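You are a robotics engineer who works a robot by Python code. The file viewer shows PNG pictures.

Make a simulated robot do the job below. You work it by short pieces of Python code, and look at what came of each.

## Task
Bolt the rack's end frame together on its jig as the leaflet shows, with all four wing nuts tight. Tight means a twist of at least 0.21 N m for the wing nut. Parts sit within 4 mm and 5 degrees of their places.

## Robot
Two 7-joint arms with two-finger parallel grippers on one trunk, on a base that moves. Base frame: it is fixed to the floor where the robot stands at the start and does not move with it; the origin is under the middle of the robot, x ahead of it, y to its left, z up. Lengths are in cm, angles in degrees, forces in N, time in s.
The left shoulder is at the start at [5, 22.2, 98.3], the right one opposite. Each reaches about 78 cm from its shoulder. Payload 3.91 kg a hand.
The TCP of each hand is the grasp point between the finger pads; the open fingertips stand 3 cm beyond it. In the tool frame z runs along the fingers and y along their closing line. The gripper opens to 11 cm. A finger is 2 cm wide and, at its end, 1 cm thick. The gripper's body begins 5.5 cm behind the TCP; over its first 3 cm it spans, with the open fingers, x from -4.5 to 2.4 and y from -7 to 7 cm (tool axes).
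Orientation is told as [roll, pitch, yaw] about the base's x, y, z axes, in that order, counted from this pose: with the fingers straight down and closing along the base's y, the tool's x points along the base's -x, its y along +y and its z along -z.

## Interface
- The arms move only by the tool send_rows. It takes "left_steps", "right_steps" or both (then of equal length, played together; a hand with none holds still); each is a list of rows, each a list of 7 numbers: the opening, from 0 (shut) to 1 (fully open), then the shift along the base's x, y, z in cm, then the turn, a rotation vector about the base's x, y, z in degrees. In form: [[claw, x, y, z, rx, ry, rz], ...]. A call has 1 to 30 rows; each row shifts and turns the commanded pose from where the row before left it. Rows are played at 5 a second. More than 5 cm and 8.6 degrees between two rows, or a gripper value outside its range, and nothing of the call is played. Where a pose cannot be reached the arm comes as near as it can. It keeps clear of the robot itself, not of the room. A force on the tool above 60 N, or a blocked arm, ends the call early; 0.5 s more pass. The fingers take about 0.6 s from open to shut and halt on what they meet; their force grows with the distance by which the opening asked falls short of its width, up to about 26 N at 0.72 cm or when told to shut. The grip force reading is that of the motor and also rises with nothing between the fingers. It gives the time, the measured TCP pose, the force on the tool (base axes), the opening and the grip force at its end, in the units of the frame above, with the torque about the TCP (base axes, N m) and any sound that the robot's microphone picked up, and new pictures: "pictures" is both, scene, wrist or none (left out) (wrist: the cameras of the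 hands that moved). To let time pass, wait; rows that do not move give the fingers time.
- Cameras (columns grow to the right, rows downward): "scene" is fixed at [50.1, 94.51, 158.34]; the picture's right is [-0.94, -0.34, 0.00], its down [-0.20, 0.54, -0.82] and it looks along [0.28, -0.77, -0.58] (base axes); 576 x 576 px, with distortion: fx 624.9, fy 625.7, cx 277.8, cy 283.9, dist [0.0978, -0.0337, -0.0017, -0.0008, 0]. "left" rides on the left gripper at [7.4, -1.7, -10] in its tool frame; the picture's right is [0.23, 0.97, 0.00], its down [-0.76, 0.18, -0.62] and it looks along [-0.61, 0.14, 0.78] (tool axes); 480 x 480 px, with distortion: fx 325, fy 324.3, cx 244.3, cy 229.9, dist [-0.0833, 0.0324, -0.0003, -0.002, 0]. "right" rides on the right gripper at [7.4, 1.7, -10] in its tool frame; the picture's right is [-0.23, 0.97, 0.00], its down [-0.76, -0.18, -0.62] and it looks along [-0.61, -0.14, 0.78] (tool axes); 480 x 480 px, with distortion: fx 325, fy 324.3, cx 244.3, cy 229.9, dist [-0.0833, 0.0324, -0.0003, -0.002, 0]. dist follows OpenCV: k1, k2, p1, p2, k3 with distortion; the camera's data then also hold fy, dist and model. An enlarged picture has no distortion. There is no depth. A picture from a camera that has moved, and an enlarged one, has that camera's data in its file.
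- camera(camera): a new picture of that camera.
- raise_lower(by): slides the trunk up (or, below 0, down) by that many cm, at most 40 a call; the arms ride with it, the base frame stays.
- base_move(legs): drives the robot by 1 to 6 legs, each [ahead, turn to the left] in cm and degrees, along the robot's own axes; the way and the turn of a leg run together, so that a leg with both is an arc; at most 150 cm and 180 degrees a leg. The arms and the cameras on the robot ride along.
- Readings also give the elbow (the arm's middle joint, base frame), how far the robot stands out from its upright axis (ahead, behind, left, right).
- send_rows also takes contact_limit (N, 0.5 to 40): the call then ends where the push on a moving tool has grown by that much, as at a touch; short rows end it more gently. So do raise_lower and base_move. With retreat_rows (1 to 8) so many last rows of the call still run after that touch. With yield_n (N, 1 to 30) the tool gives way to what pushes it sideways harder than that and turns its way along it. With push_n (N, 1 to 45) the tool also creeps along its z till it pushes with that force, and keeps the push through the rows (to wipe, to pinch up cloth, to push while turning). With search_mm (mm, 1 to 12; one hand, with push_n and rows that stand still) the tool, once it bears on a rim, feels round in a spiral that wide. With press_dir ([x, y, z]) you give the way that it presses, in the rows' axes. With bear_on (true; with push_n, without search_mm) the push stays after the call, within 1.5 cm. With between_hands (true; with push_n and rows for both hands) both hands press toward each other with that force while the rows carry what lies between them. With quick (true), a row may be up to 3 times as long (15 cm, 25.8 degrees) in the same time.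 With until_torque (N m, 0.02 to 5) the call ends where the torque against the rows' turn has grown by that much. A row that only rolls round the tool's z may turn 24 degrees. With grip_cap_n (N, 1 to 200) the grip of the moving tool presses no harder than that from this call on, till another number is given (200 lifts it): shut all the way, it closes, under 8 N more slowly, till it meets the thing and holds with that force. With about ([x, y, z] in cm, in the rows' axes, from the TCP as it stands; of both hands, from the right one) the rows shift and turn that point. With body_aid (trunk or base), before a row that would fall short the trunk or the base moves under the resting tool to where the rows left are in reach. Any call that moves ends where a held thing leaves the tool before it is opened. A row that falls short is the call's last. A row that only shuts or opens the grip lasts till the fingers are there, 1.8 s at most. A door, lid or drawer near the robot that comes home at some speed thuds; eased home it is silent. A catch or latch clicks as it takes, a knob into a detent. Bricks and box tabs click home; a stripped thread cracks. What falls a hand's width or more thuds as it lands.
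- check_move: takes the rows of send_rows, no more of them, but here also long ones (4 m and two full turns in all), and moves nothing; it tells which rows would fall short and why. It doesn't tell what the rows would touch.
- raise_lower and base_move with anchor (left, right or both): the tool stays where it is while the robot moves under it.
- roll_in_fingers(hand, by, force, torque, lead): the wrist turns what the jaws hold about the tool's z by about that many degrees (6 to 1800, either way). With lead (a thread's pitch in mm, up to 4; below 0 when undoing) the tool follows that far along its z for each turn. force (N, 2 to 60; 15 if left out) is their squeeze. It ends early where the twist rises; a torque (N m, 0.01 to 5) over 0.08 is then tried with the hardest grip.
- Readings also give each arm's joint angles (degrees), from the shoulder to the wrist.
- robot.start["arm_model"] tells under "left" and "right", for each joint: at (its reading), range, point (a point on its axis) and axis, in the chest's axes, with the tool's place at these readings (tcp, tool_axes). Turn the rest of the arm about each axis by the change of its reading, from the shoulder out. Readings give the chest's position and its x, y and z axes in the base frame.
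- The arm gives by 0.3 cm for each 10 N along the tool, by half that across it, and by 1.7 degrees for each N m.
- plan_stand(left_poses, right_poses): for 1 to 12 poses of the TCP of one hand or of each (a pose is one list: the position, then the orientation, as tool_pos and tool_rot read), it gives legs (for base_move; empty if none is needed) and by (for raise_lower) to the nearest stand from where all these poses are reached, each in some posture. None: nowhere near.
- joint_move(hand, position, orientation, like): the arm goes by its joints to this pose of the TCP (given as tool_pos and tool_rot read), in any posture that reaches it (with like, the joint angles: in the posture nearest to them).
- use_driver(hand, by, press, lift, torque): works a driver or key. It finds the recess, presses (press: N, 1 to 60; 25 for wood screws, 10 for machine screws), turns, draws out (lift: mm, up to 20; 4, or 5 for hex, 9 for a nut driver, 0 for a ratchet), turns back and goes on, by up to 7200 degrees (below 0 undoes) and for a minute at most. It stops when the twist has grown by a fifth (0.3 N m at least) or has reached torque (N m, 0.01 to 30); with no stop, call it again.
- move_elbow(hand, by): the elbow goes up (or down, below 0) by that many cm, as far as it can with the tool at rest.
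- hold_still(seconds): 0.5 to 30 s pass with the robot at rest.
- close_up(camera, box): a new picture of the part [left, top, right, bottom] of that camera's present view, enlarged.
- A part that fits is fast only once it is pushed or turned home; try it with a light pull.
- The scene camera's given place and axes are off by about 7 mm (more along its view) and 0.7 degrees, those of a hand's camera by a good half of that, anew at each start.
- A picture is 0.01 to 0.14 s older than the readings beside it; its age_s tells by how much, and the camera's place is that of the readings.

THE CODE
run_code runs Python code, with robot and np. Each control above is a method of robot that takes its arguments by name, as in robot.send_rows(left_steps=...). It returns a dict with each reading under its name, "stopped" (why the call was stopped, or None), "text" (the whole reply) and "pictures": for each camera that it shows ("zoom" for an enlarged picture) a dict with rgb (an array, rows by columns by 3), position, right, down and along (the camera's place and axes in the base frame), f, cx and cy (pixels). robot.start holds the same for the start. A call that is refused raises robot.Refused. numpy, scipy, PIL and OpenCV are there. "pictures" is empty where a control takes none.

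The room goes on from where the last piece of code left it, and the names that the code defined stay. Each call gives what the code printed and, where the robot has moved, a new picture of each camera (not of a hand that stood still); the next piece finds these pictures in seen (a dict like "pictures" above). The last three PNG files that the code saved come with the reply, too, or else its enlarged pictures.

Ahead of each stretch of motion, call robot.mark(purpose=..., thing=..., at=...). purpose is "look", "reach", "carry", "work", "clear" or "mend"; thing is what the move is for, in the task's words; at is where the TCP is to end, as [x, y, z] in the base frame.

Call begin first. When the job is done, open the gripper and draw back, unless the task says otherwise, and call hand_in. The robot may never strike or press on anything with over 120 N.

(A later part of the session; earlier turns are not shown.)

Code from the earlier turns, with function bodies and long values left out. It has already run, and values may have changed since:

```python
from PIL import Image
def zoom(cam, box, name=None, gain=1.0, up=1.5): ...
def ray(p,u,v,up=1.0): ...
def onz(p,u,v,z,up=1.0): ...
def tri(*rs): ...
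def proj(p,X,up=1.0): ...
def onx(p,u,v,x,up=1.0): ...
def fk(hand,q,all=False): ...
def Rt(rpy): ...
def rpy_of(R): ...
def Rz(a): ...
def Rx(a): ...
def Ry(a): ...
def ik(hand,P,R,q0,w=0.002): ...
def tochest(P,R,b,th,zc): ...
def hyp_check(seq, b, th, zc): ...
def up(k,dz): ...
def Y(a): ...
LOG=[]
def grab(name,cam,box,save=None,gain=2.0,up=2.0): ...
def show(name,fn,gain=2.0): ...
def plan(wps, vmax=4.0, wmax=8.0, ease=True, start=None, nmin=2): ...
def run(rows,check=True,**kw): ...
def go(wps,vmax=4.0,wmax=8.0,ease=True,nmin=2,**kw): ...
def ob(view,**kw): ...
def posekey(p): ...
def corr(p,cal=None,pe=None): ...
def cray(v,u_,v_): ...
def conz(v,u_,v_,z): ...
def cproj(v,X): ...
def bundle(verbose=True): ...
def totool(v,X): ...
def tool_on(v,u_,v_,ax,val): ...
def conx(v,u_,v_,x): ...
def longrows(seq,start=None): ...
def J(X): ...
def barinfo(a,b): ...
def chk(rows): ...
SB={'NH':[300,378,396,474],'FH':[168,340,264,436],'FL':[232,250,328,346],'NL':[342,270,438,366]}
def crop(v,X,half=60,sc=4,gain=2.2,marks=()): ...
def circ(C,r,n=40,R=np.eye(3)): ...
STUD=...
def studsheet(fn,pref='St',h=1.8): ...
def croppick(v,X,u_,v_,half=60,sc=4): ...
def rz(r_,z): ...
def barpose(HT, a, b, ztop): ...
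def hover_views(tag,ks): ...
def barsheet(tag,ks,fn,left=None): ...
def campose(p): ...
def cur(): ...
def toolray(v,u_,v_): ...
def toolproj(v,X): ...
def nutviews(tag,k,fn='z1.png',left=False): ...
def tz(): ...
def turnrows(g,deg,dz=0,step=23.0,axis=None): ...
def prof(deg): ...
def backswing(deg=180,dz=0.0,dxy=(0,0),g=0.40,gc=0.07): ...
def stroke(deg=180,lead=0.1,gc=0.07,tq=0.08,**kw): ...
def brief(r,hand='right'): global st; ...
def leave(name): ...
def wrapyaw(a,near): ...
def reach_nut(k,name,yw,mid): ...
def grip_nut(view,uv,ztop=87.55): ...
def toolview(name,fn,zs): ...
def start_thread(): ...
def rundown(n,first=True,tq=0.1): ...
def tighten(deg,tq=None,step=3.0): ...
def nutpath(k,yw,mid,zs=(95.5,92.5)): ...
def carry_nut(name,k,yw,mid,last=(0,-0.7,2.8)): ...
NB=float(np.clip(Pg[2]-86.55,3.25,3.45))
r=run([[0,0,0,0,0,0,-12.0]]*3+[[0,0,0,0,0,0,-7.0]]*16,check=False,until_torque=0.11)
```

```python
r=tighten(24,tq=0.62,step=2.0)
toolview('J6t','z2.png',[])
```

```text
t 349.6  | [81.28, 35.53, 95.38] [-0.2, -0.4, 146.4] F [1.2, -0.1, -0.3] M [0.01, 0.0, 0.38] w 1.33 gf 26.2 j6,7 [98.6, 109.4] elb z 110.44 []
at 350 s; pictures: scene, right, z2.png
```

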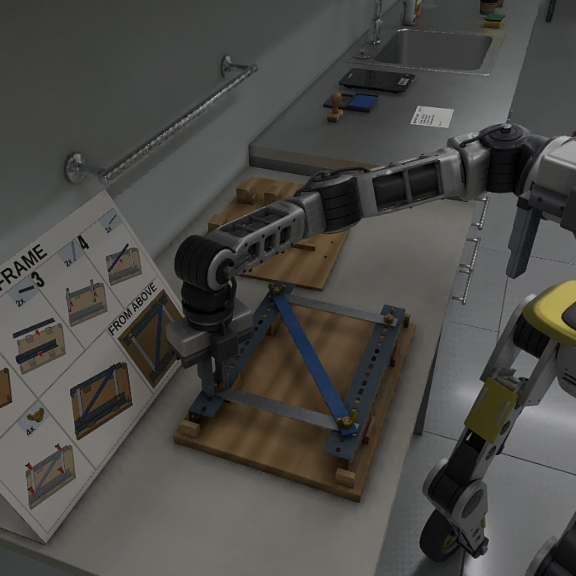

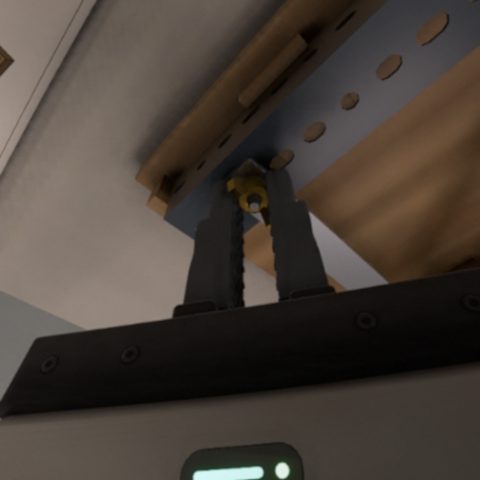

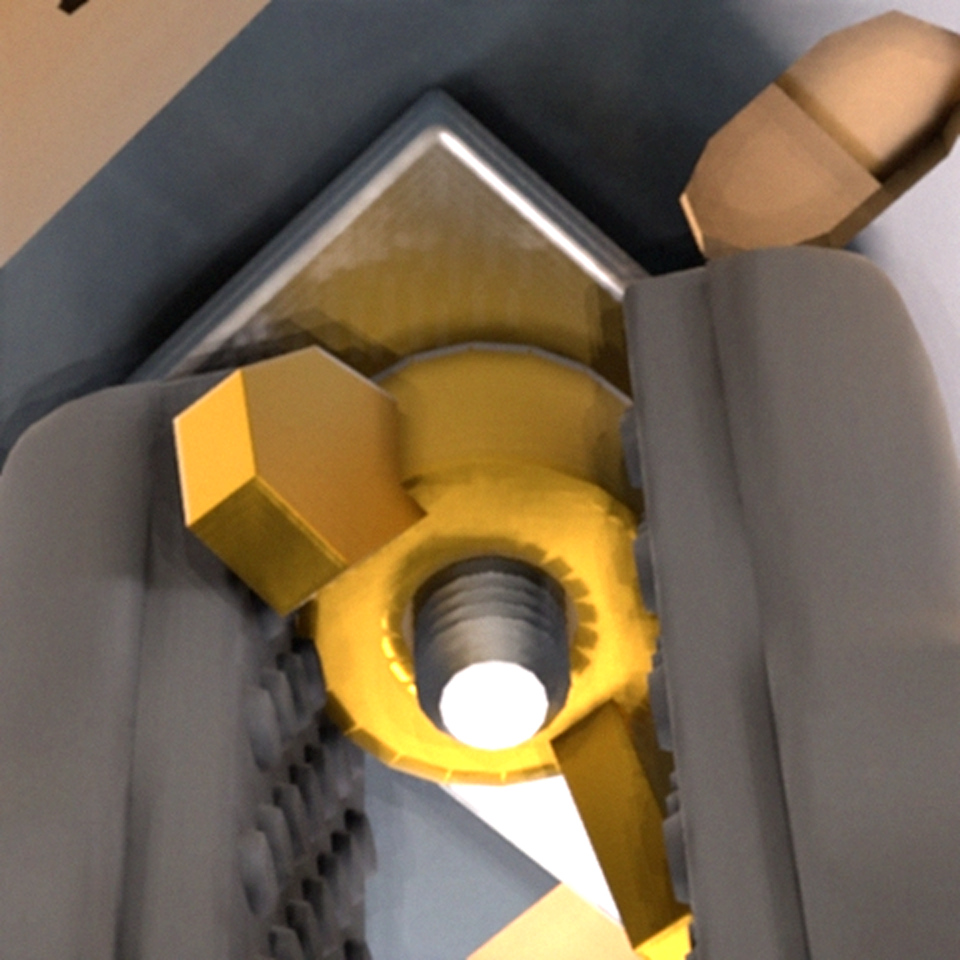

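```python
r=leave('fourth wing nut')
grab('StNH','scene',SB['NH'],'z1.png',2.2,1.6);grab('L60','left',[40,0,140,100],'z2.png',2,2.0)
```

```text
t 351.0  | [81.51, 35.4, 98.81] [-0.2, -0.4, 145.8] F [0.5, -1.2, 0.1] M [-0.01, 0.01, -0.02] w 3.91 gf 0.2 j6,7 [101.9, 109.8] elb z 112.52 []
at 351 s; pictures: scene, right, z1.png, z2.png
```

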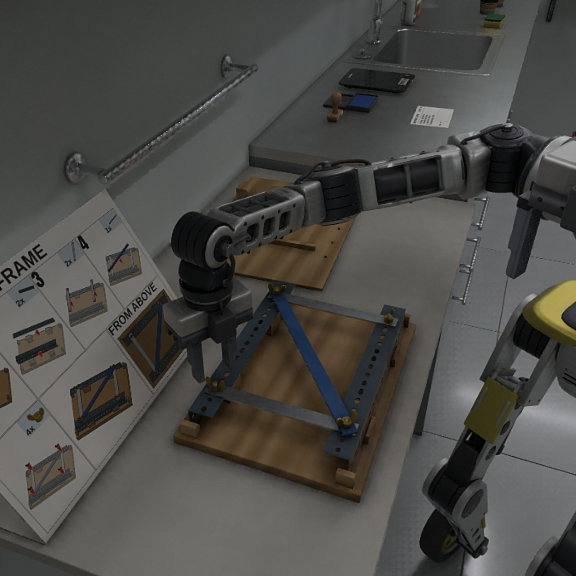

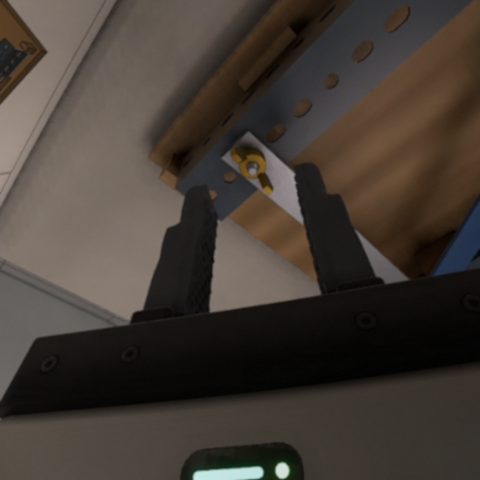

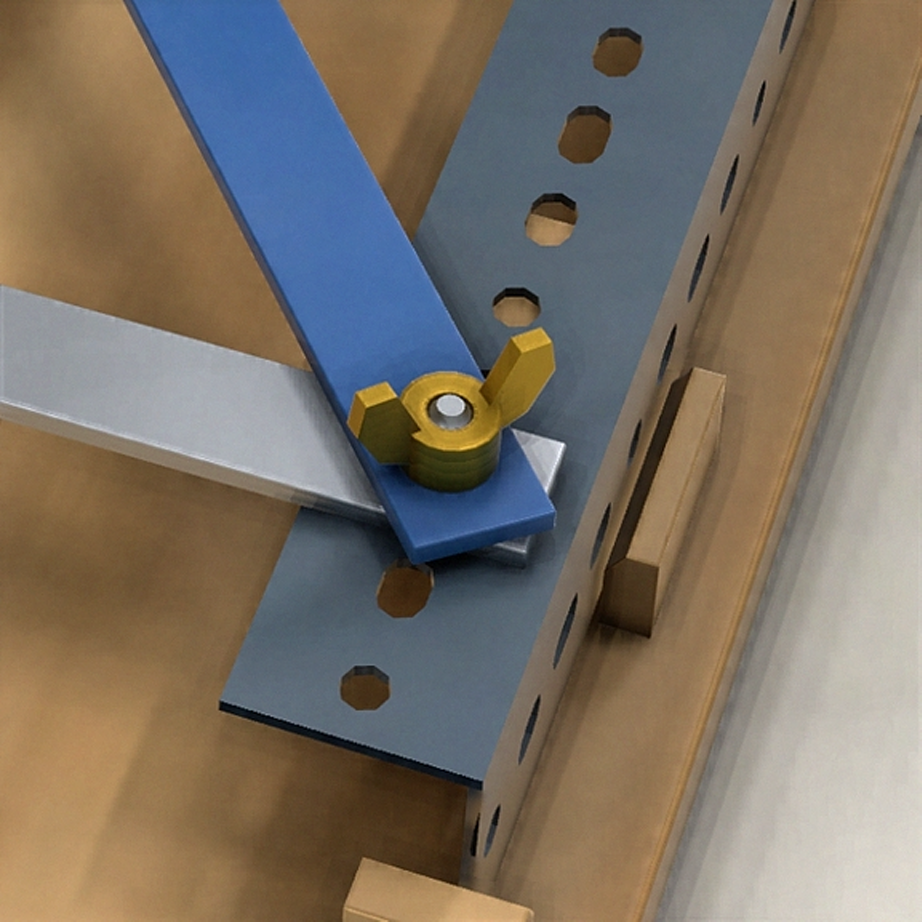

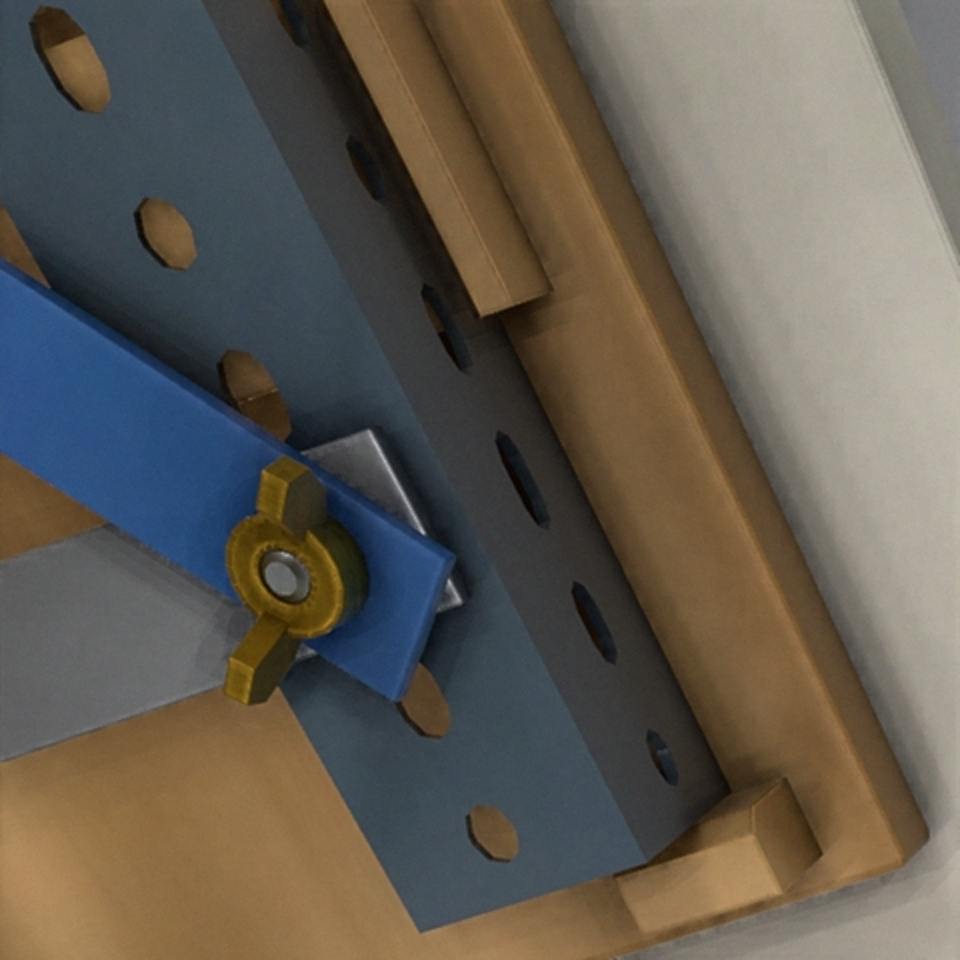

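```python
A=conz('StNH',374,394,94.44);B=conz('StNH',532,340,94.44);wd=np.degrees(np.arctan2(*(B-A)[[1,0]]));C=conz('StNH',451,405,93.58);print(A,B,wd,C)
yw=wd-22
robot.mark(purpose='reach',thing='first wing nut',at=[float(C[0]),float(C[1]),95.85])
r=go([([72,35.6,99.8],Y(176),0.34),([C[0]+0.6,C[1],98.8],Y(yw-2),0.33),([C[0],C[1],97.5],Y(yw),0.33),([C[0],C[1],95.9],Y(yw),0.33)],vmax=3.2,wmax=8)
P,R=cur();print(P-C)
toolview('Q1t','z1.png',[(P[2]-93.54,0.72,(255,0,0))])
```

```text
[62.41 36.78 94.44] [60.58 35.04 94.44] -136.4040207681339 [61.49 35.84 93.58]
t 353.4  | [61.33, 36.0, 95.67] [0.2, 0.2, -158.6] F [-0.3, 0.5, -0.4] M [-0.01, -0.03, 0.0] w 3.73 gf 0.0 j6,7 [100.0, 93.9] elb z 110.48 []
[-0.15  0.11  2.08]
at 353 s; pictures: scene, right, z1.png
```

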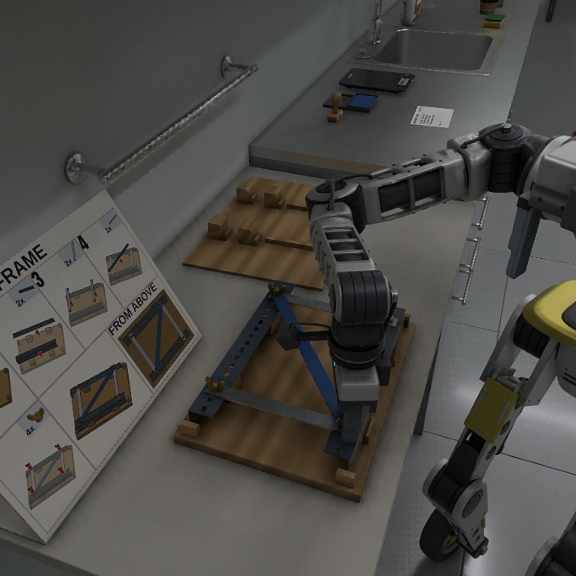

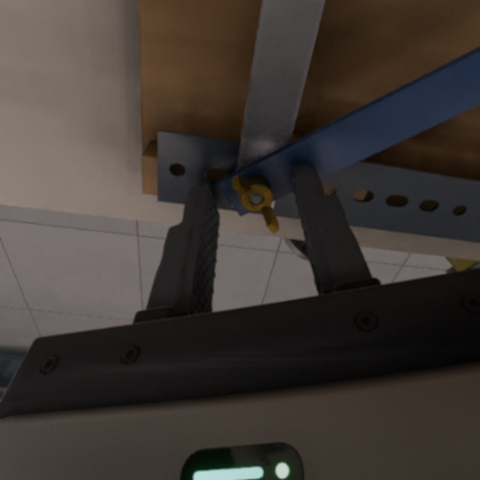

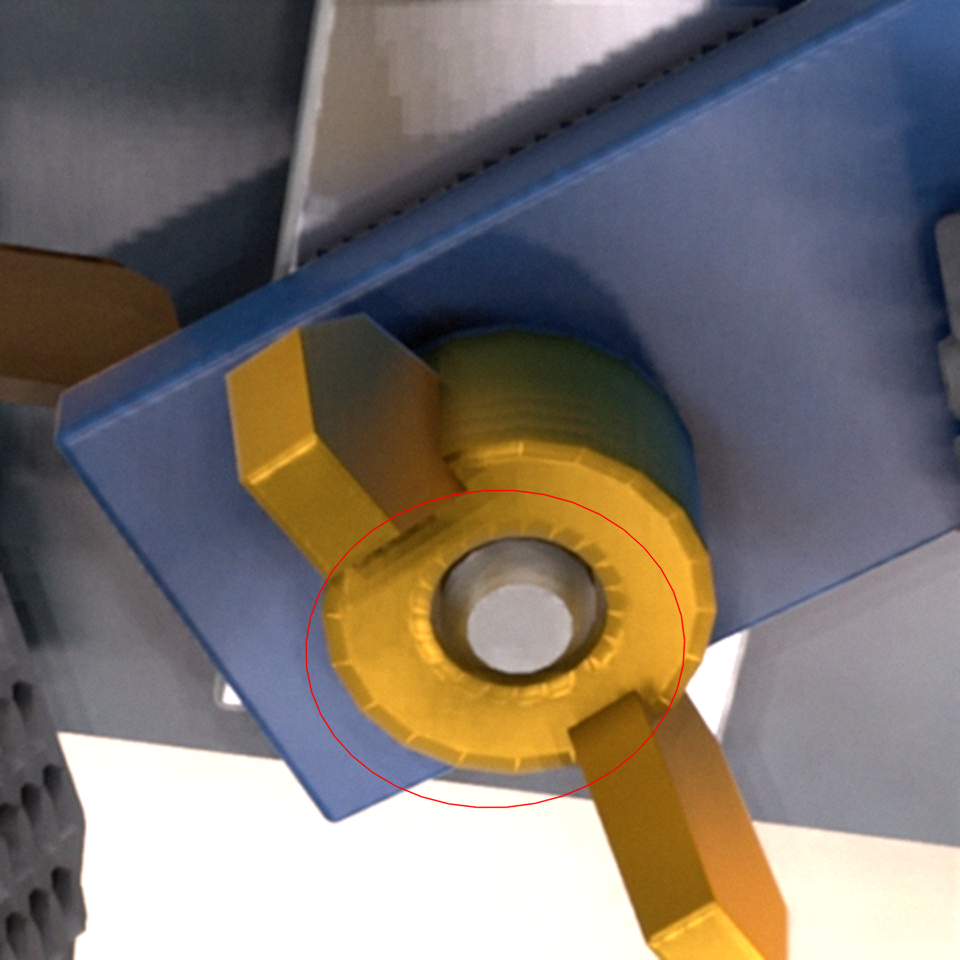

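```python
robot.mark(purpose='work',thing='first wing nut',at=[float(C[0]),float(C[1]),95.85])
r=run([[0.27,0.10,-0.05,0.08,0,0,0],[0.2,0.05,-0.03,0.04,0,0,0],[0.0,0,0,0,0,0,0]],check=False)
r=tighten(16,tq=0.55,step=2.0)
toolview('Q2t','z1.png',[]);grab('Q2s','scene',SB['NH'],'z2.png',2.2,1.6);
```

```text
t 354.4  | [61.4, 35.89, 95.83] [0.2, 0.2, -158.6] F [-0.4, 0.1, -0.9] M [0.08, -0.04, 0.02] w 1.3 gf 26.0 j6,7 [100.2, 93.7] elb z 110.39 []
t 358.2 STOP stopped in row 9 (right hand): the torque grew by the amount asked; the commanded pose is now the measured one | [61.43, 35.9, 95.83] [-0.1, 0.2, -172.7] F [-0.3, 0.0, 1.0] M [-0.12, 0.06, 0.25] w 1.35 gf 26.2 j6,7 [100.4, 107.6] elb z 110.02 []
at 358 s; pictures: scene, right, z1.png, z2.png
```

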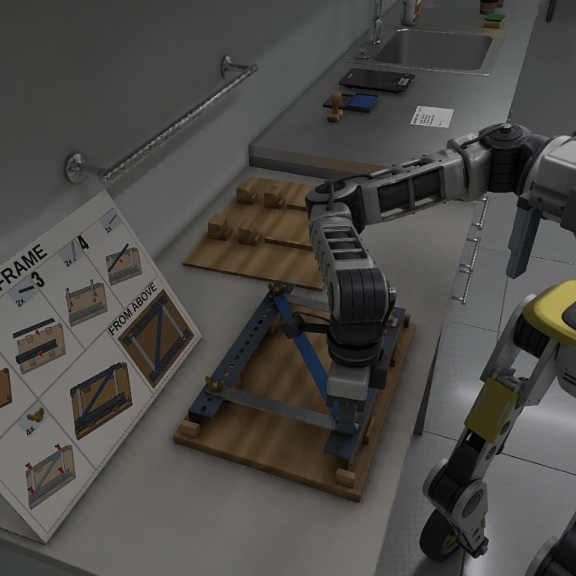

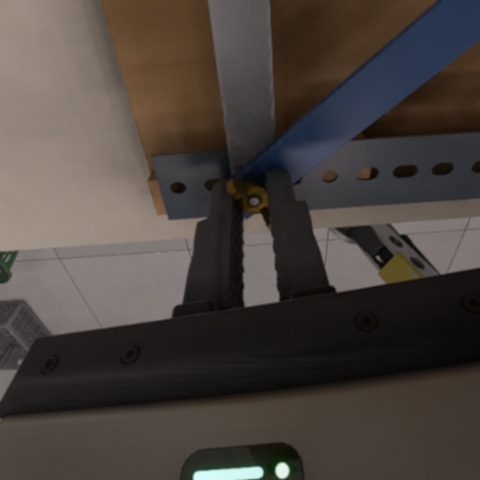

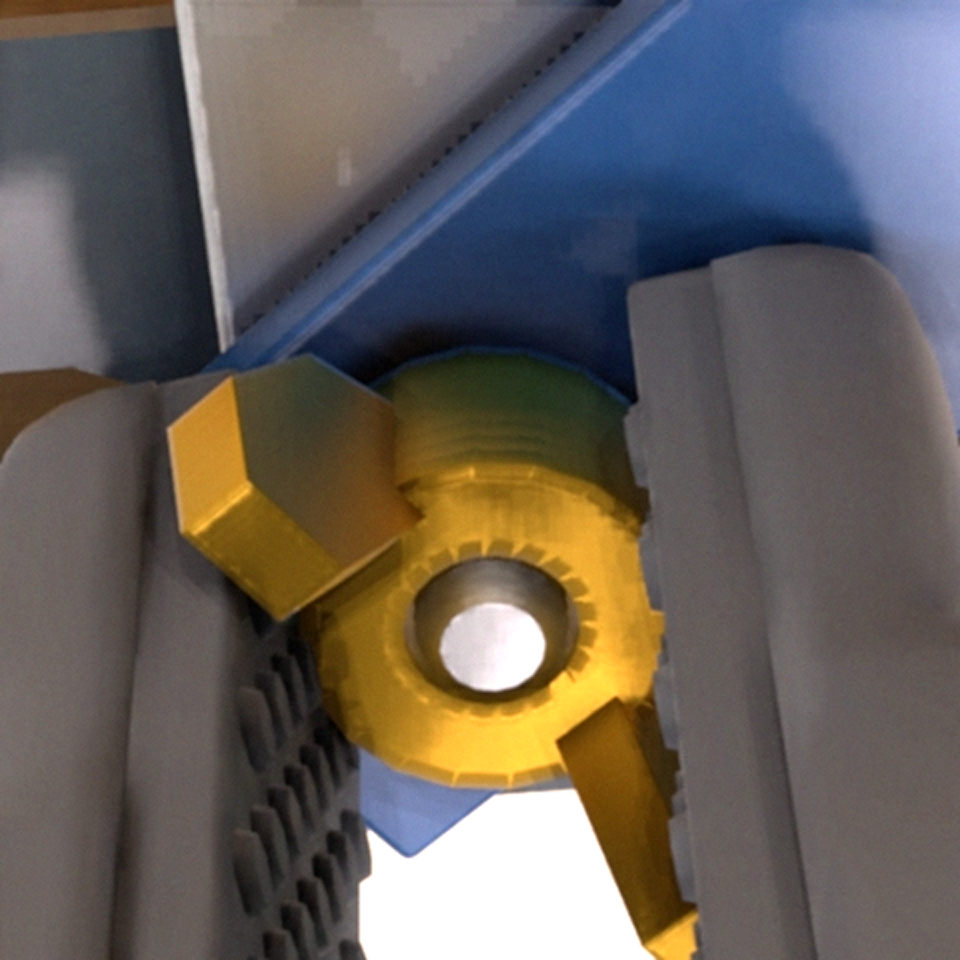

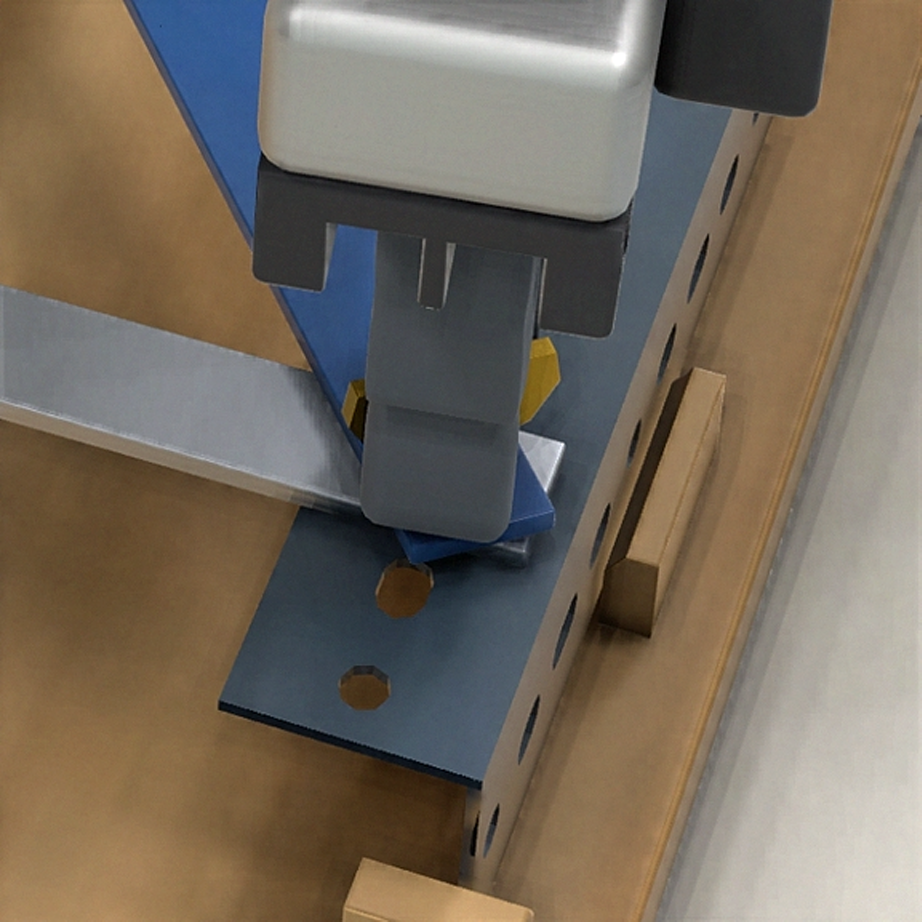

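```python
print([l for r_ in LOG for l in r_['text'].split('\n') if any(w in l.lower() for w in ('sound','crack','click','thud','hear','micro'))])
P,R=cur()
robot.mark(purpose='clear',thing='end frame',at=[70,8,116])
r=run([[0.36,0,0,0,0,0,0]],check=False)
r=go([(P+[0,0,3.5],R,0.38),(P+[1.5,-5,11],R,0.7),([70,8,116],R,1.0)],vmax=3.8)
grab('F1','scene',[165,265,425,525],'z1.png',2.0,1.7)
for k in SB: grab('E'+k,'scene',SB[k],None,2.2,1.0)
ims=[crop('E'+k,STUD[k]+[0,0,1],half=160,sc=1.5)[0] for k in ('FH','NH','FL','NL')]
Image.fromarray(np.vstack([np.hstack(ims[:2]),np.hstack(ims[2:])])).save('z2.png')
print(r['text'][:120])
```

```text
[]
t 358.7  | [61.44, 35.9, 95.84] [0.0, 0.1, -173.3] F [-0.6, -0.4, 0.1] M [-0.01, -0.01, -0.02] w 3.94 gf 0.0 j6,7 [100.5, 108.1] elb z 110.02 []
t 361.7  | [69.89, 8.07, 116.03] [-0.4, 0.4, -172.4] F [-0.3, 0.1, 0.7] M [0.06, 0.02, 0.0] w 10.84 gf 0.1 j6,7 [115.0, 101.6] elb z 121.74 []
t: 361.7
left_tool_pos: [40.47, 41.7, 126.59]
left_tool_rot: [0.0, 0.0, 60.4]
left_wrist_force: [0.3, 1.0, 0.8]
left_mom
at 362 s; pictures: scene, right, z1.png, z2.png
```

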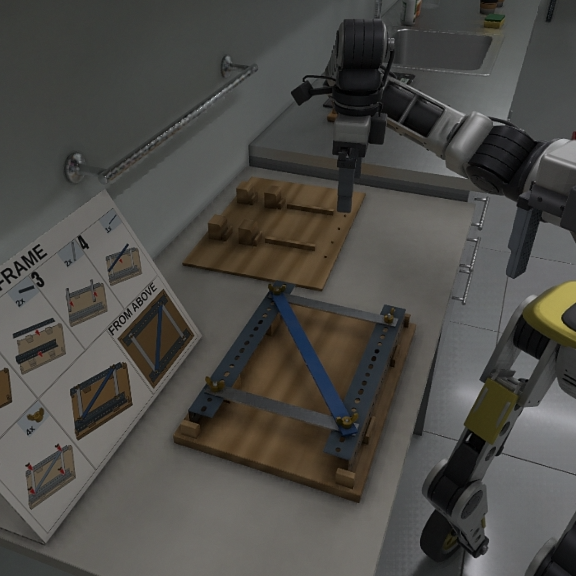

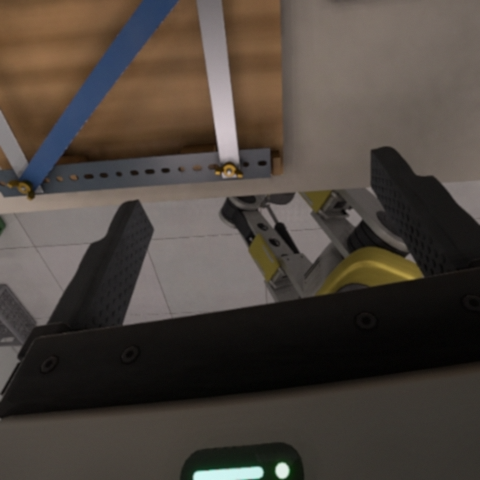

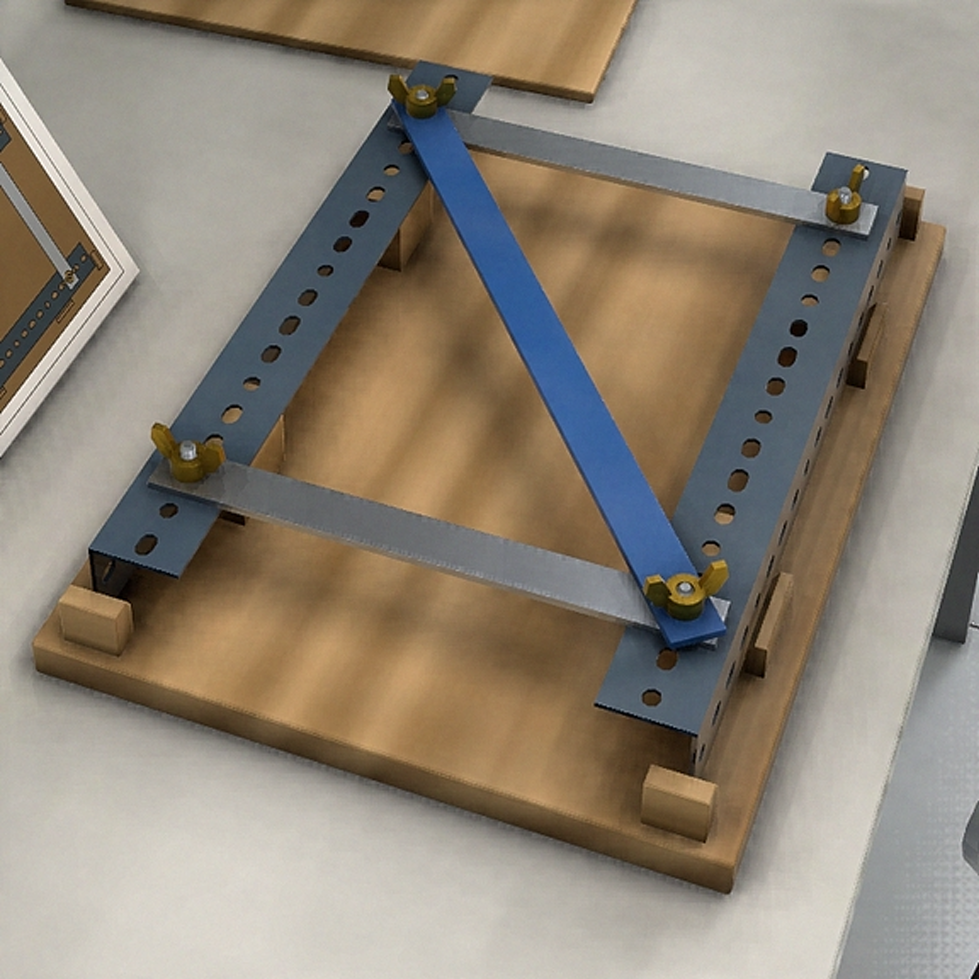

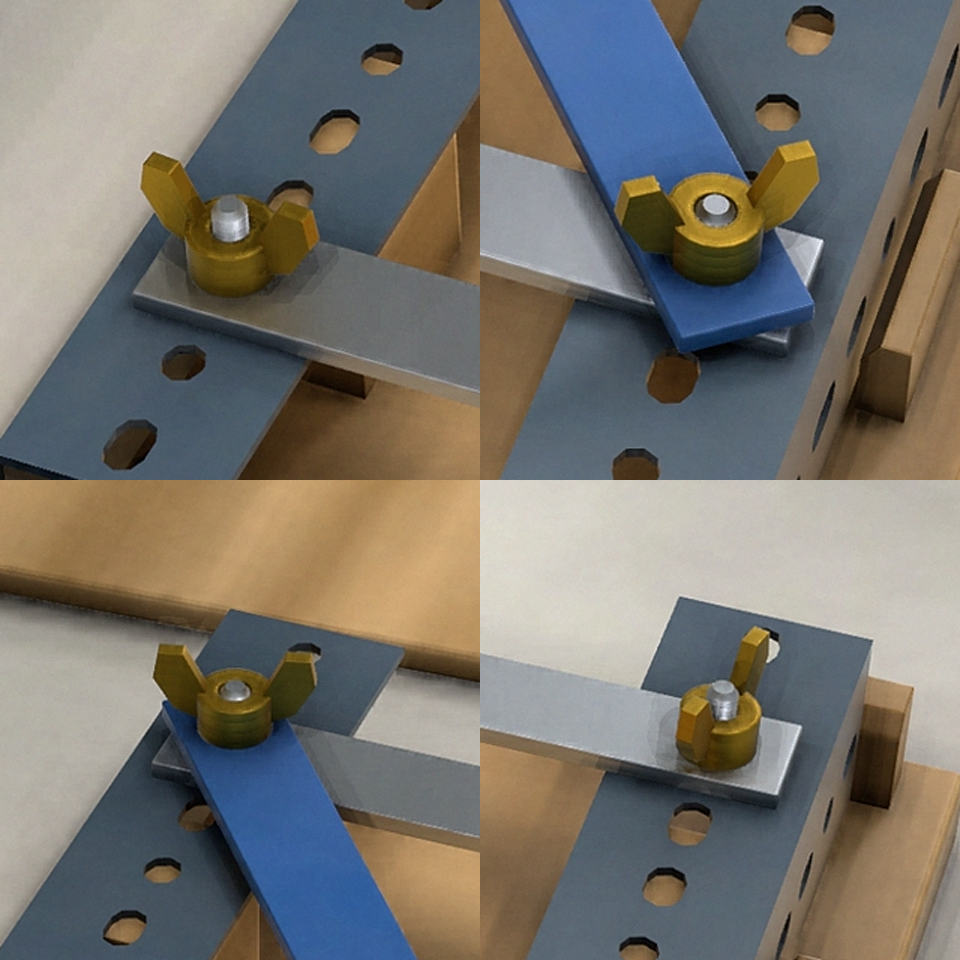

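```python
for k,uv in {'FH':(231,203),'NH':(236,204),'FL':(235,208),'NL':(244,208)}.items():
    X=rz(croppick('E'+k,STUD[k]+[0,0,1],*uv,160,1.5),93.58);print(k,(X-STUD[k])[:2])
print('jig corners now',conz('F1',945,227,87.57)-conz('zJ',947,227,87.57),conz('F1',33,643,87.57)-conz('zJ',34,643,87.57))
print('max force read',max(np.linalg.norm(r_['right_wrist_force']) for r_ in LOG))
```

```text
FH [0.1  0.01]
NH [0.1  0.07]
FL [0.06 0.1 ]
NL [-0.01  0.1 ]
jig corners now [0.09 0.03 0.  ] [0.04 0.01 0.  ]
max force read 5.7740800133008205
at 362 s; pictures: none, as the robot has not moved
```

Request:
hand_in()

```text
Handed in.
```

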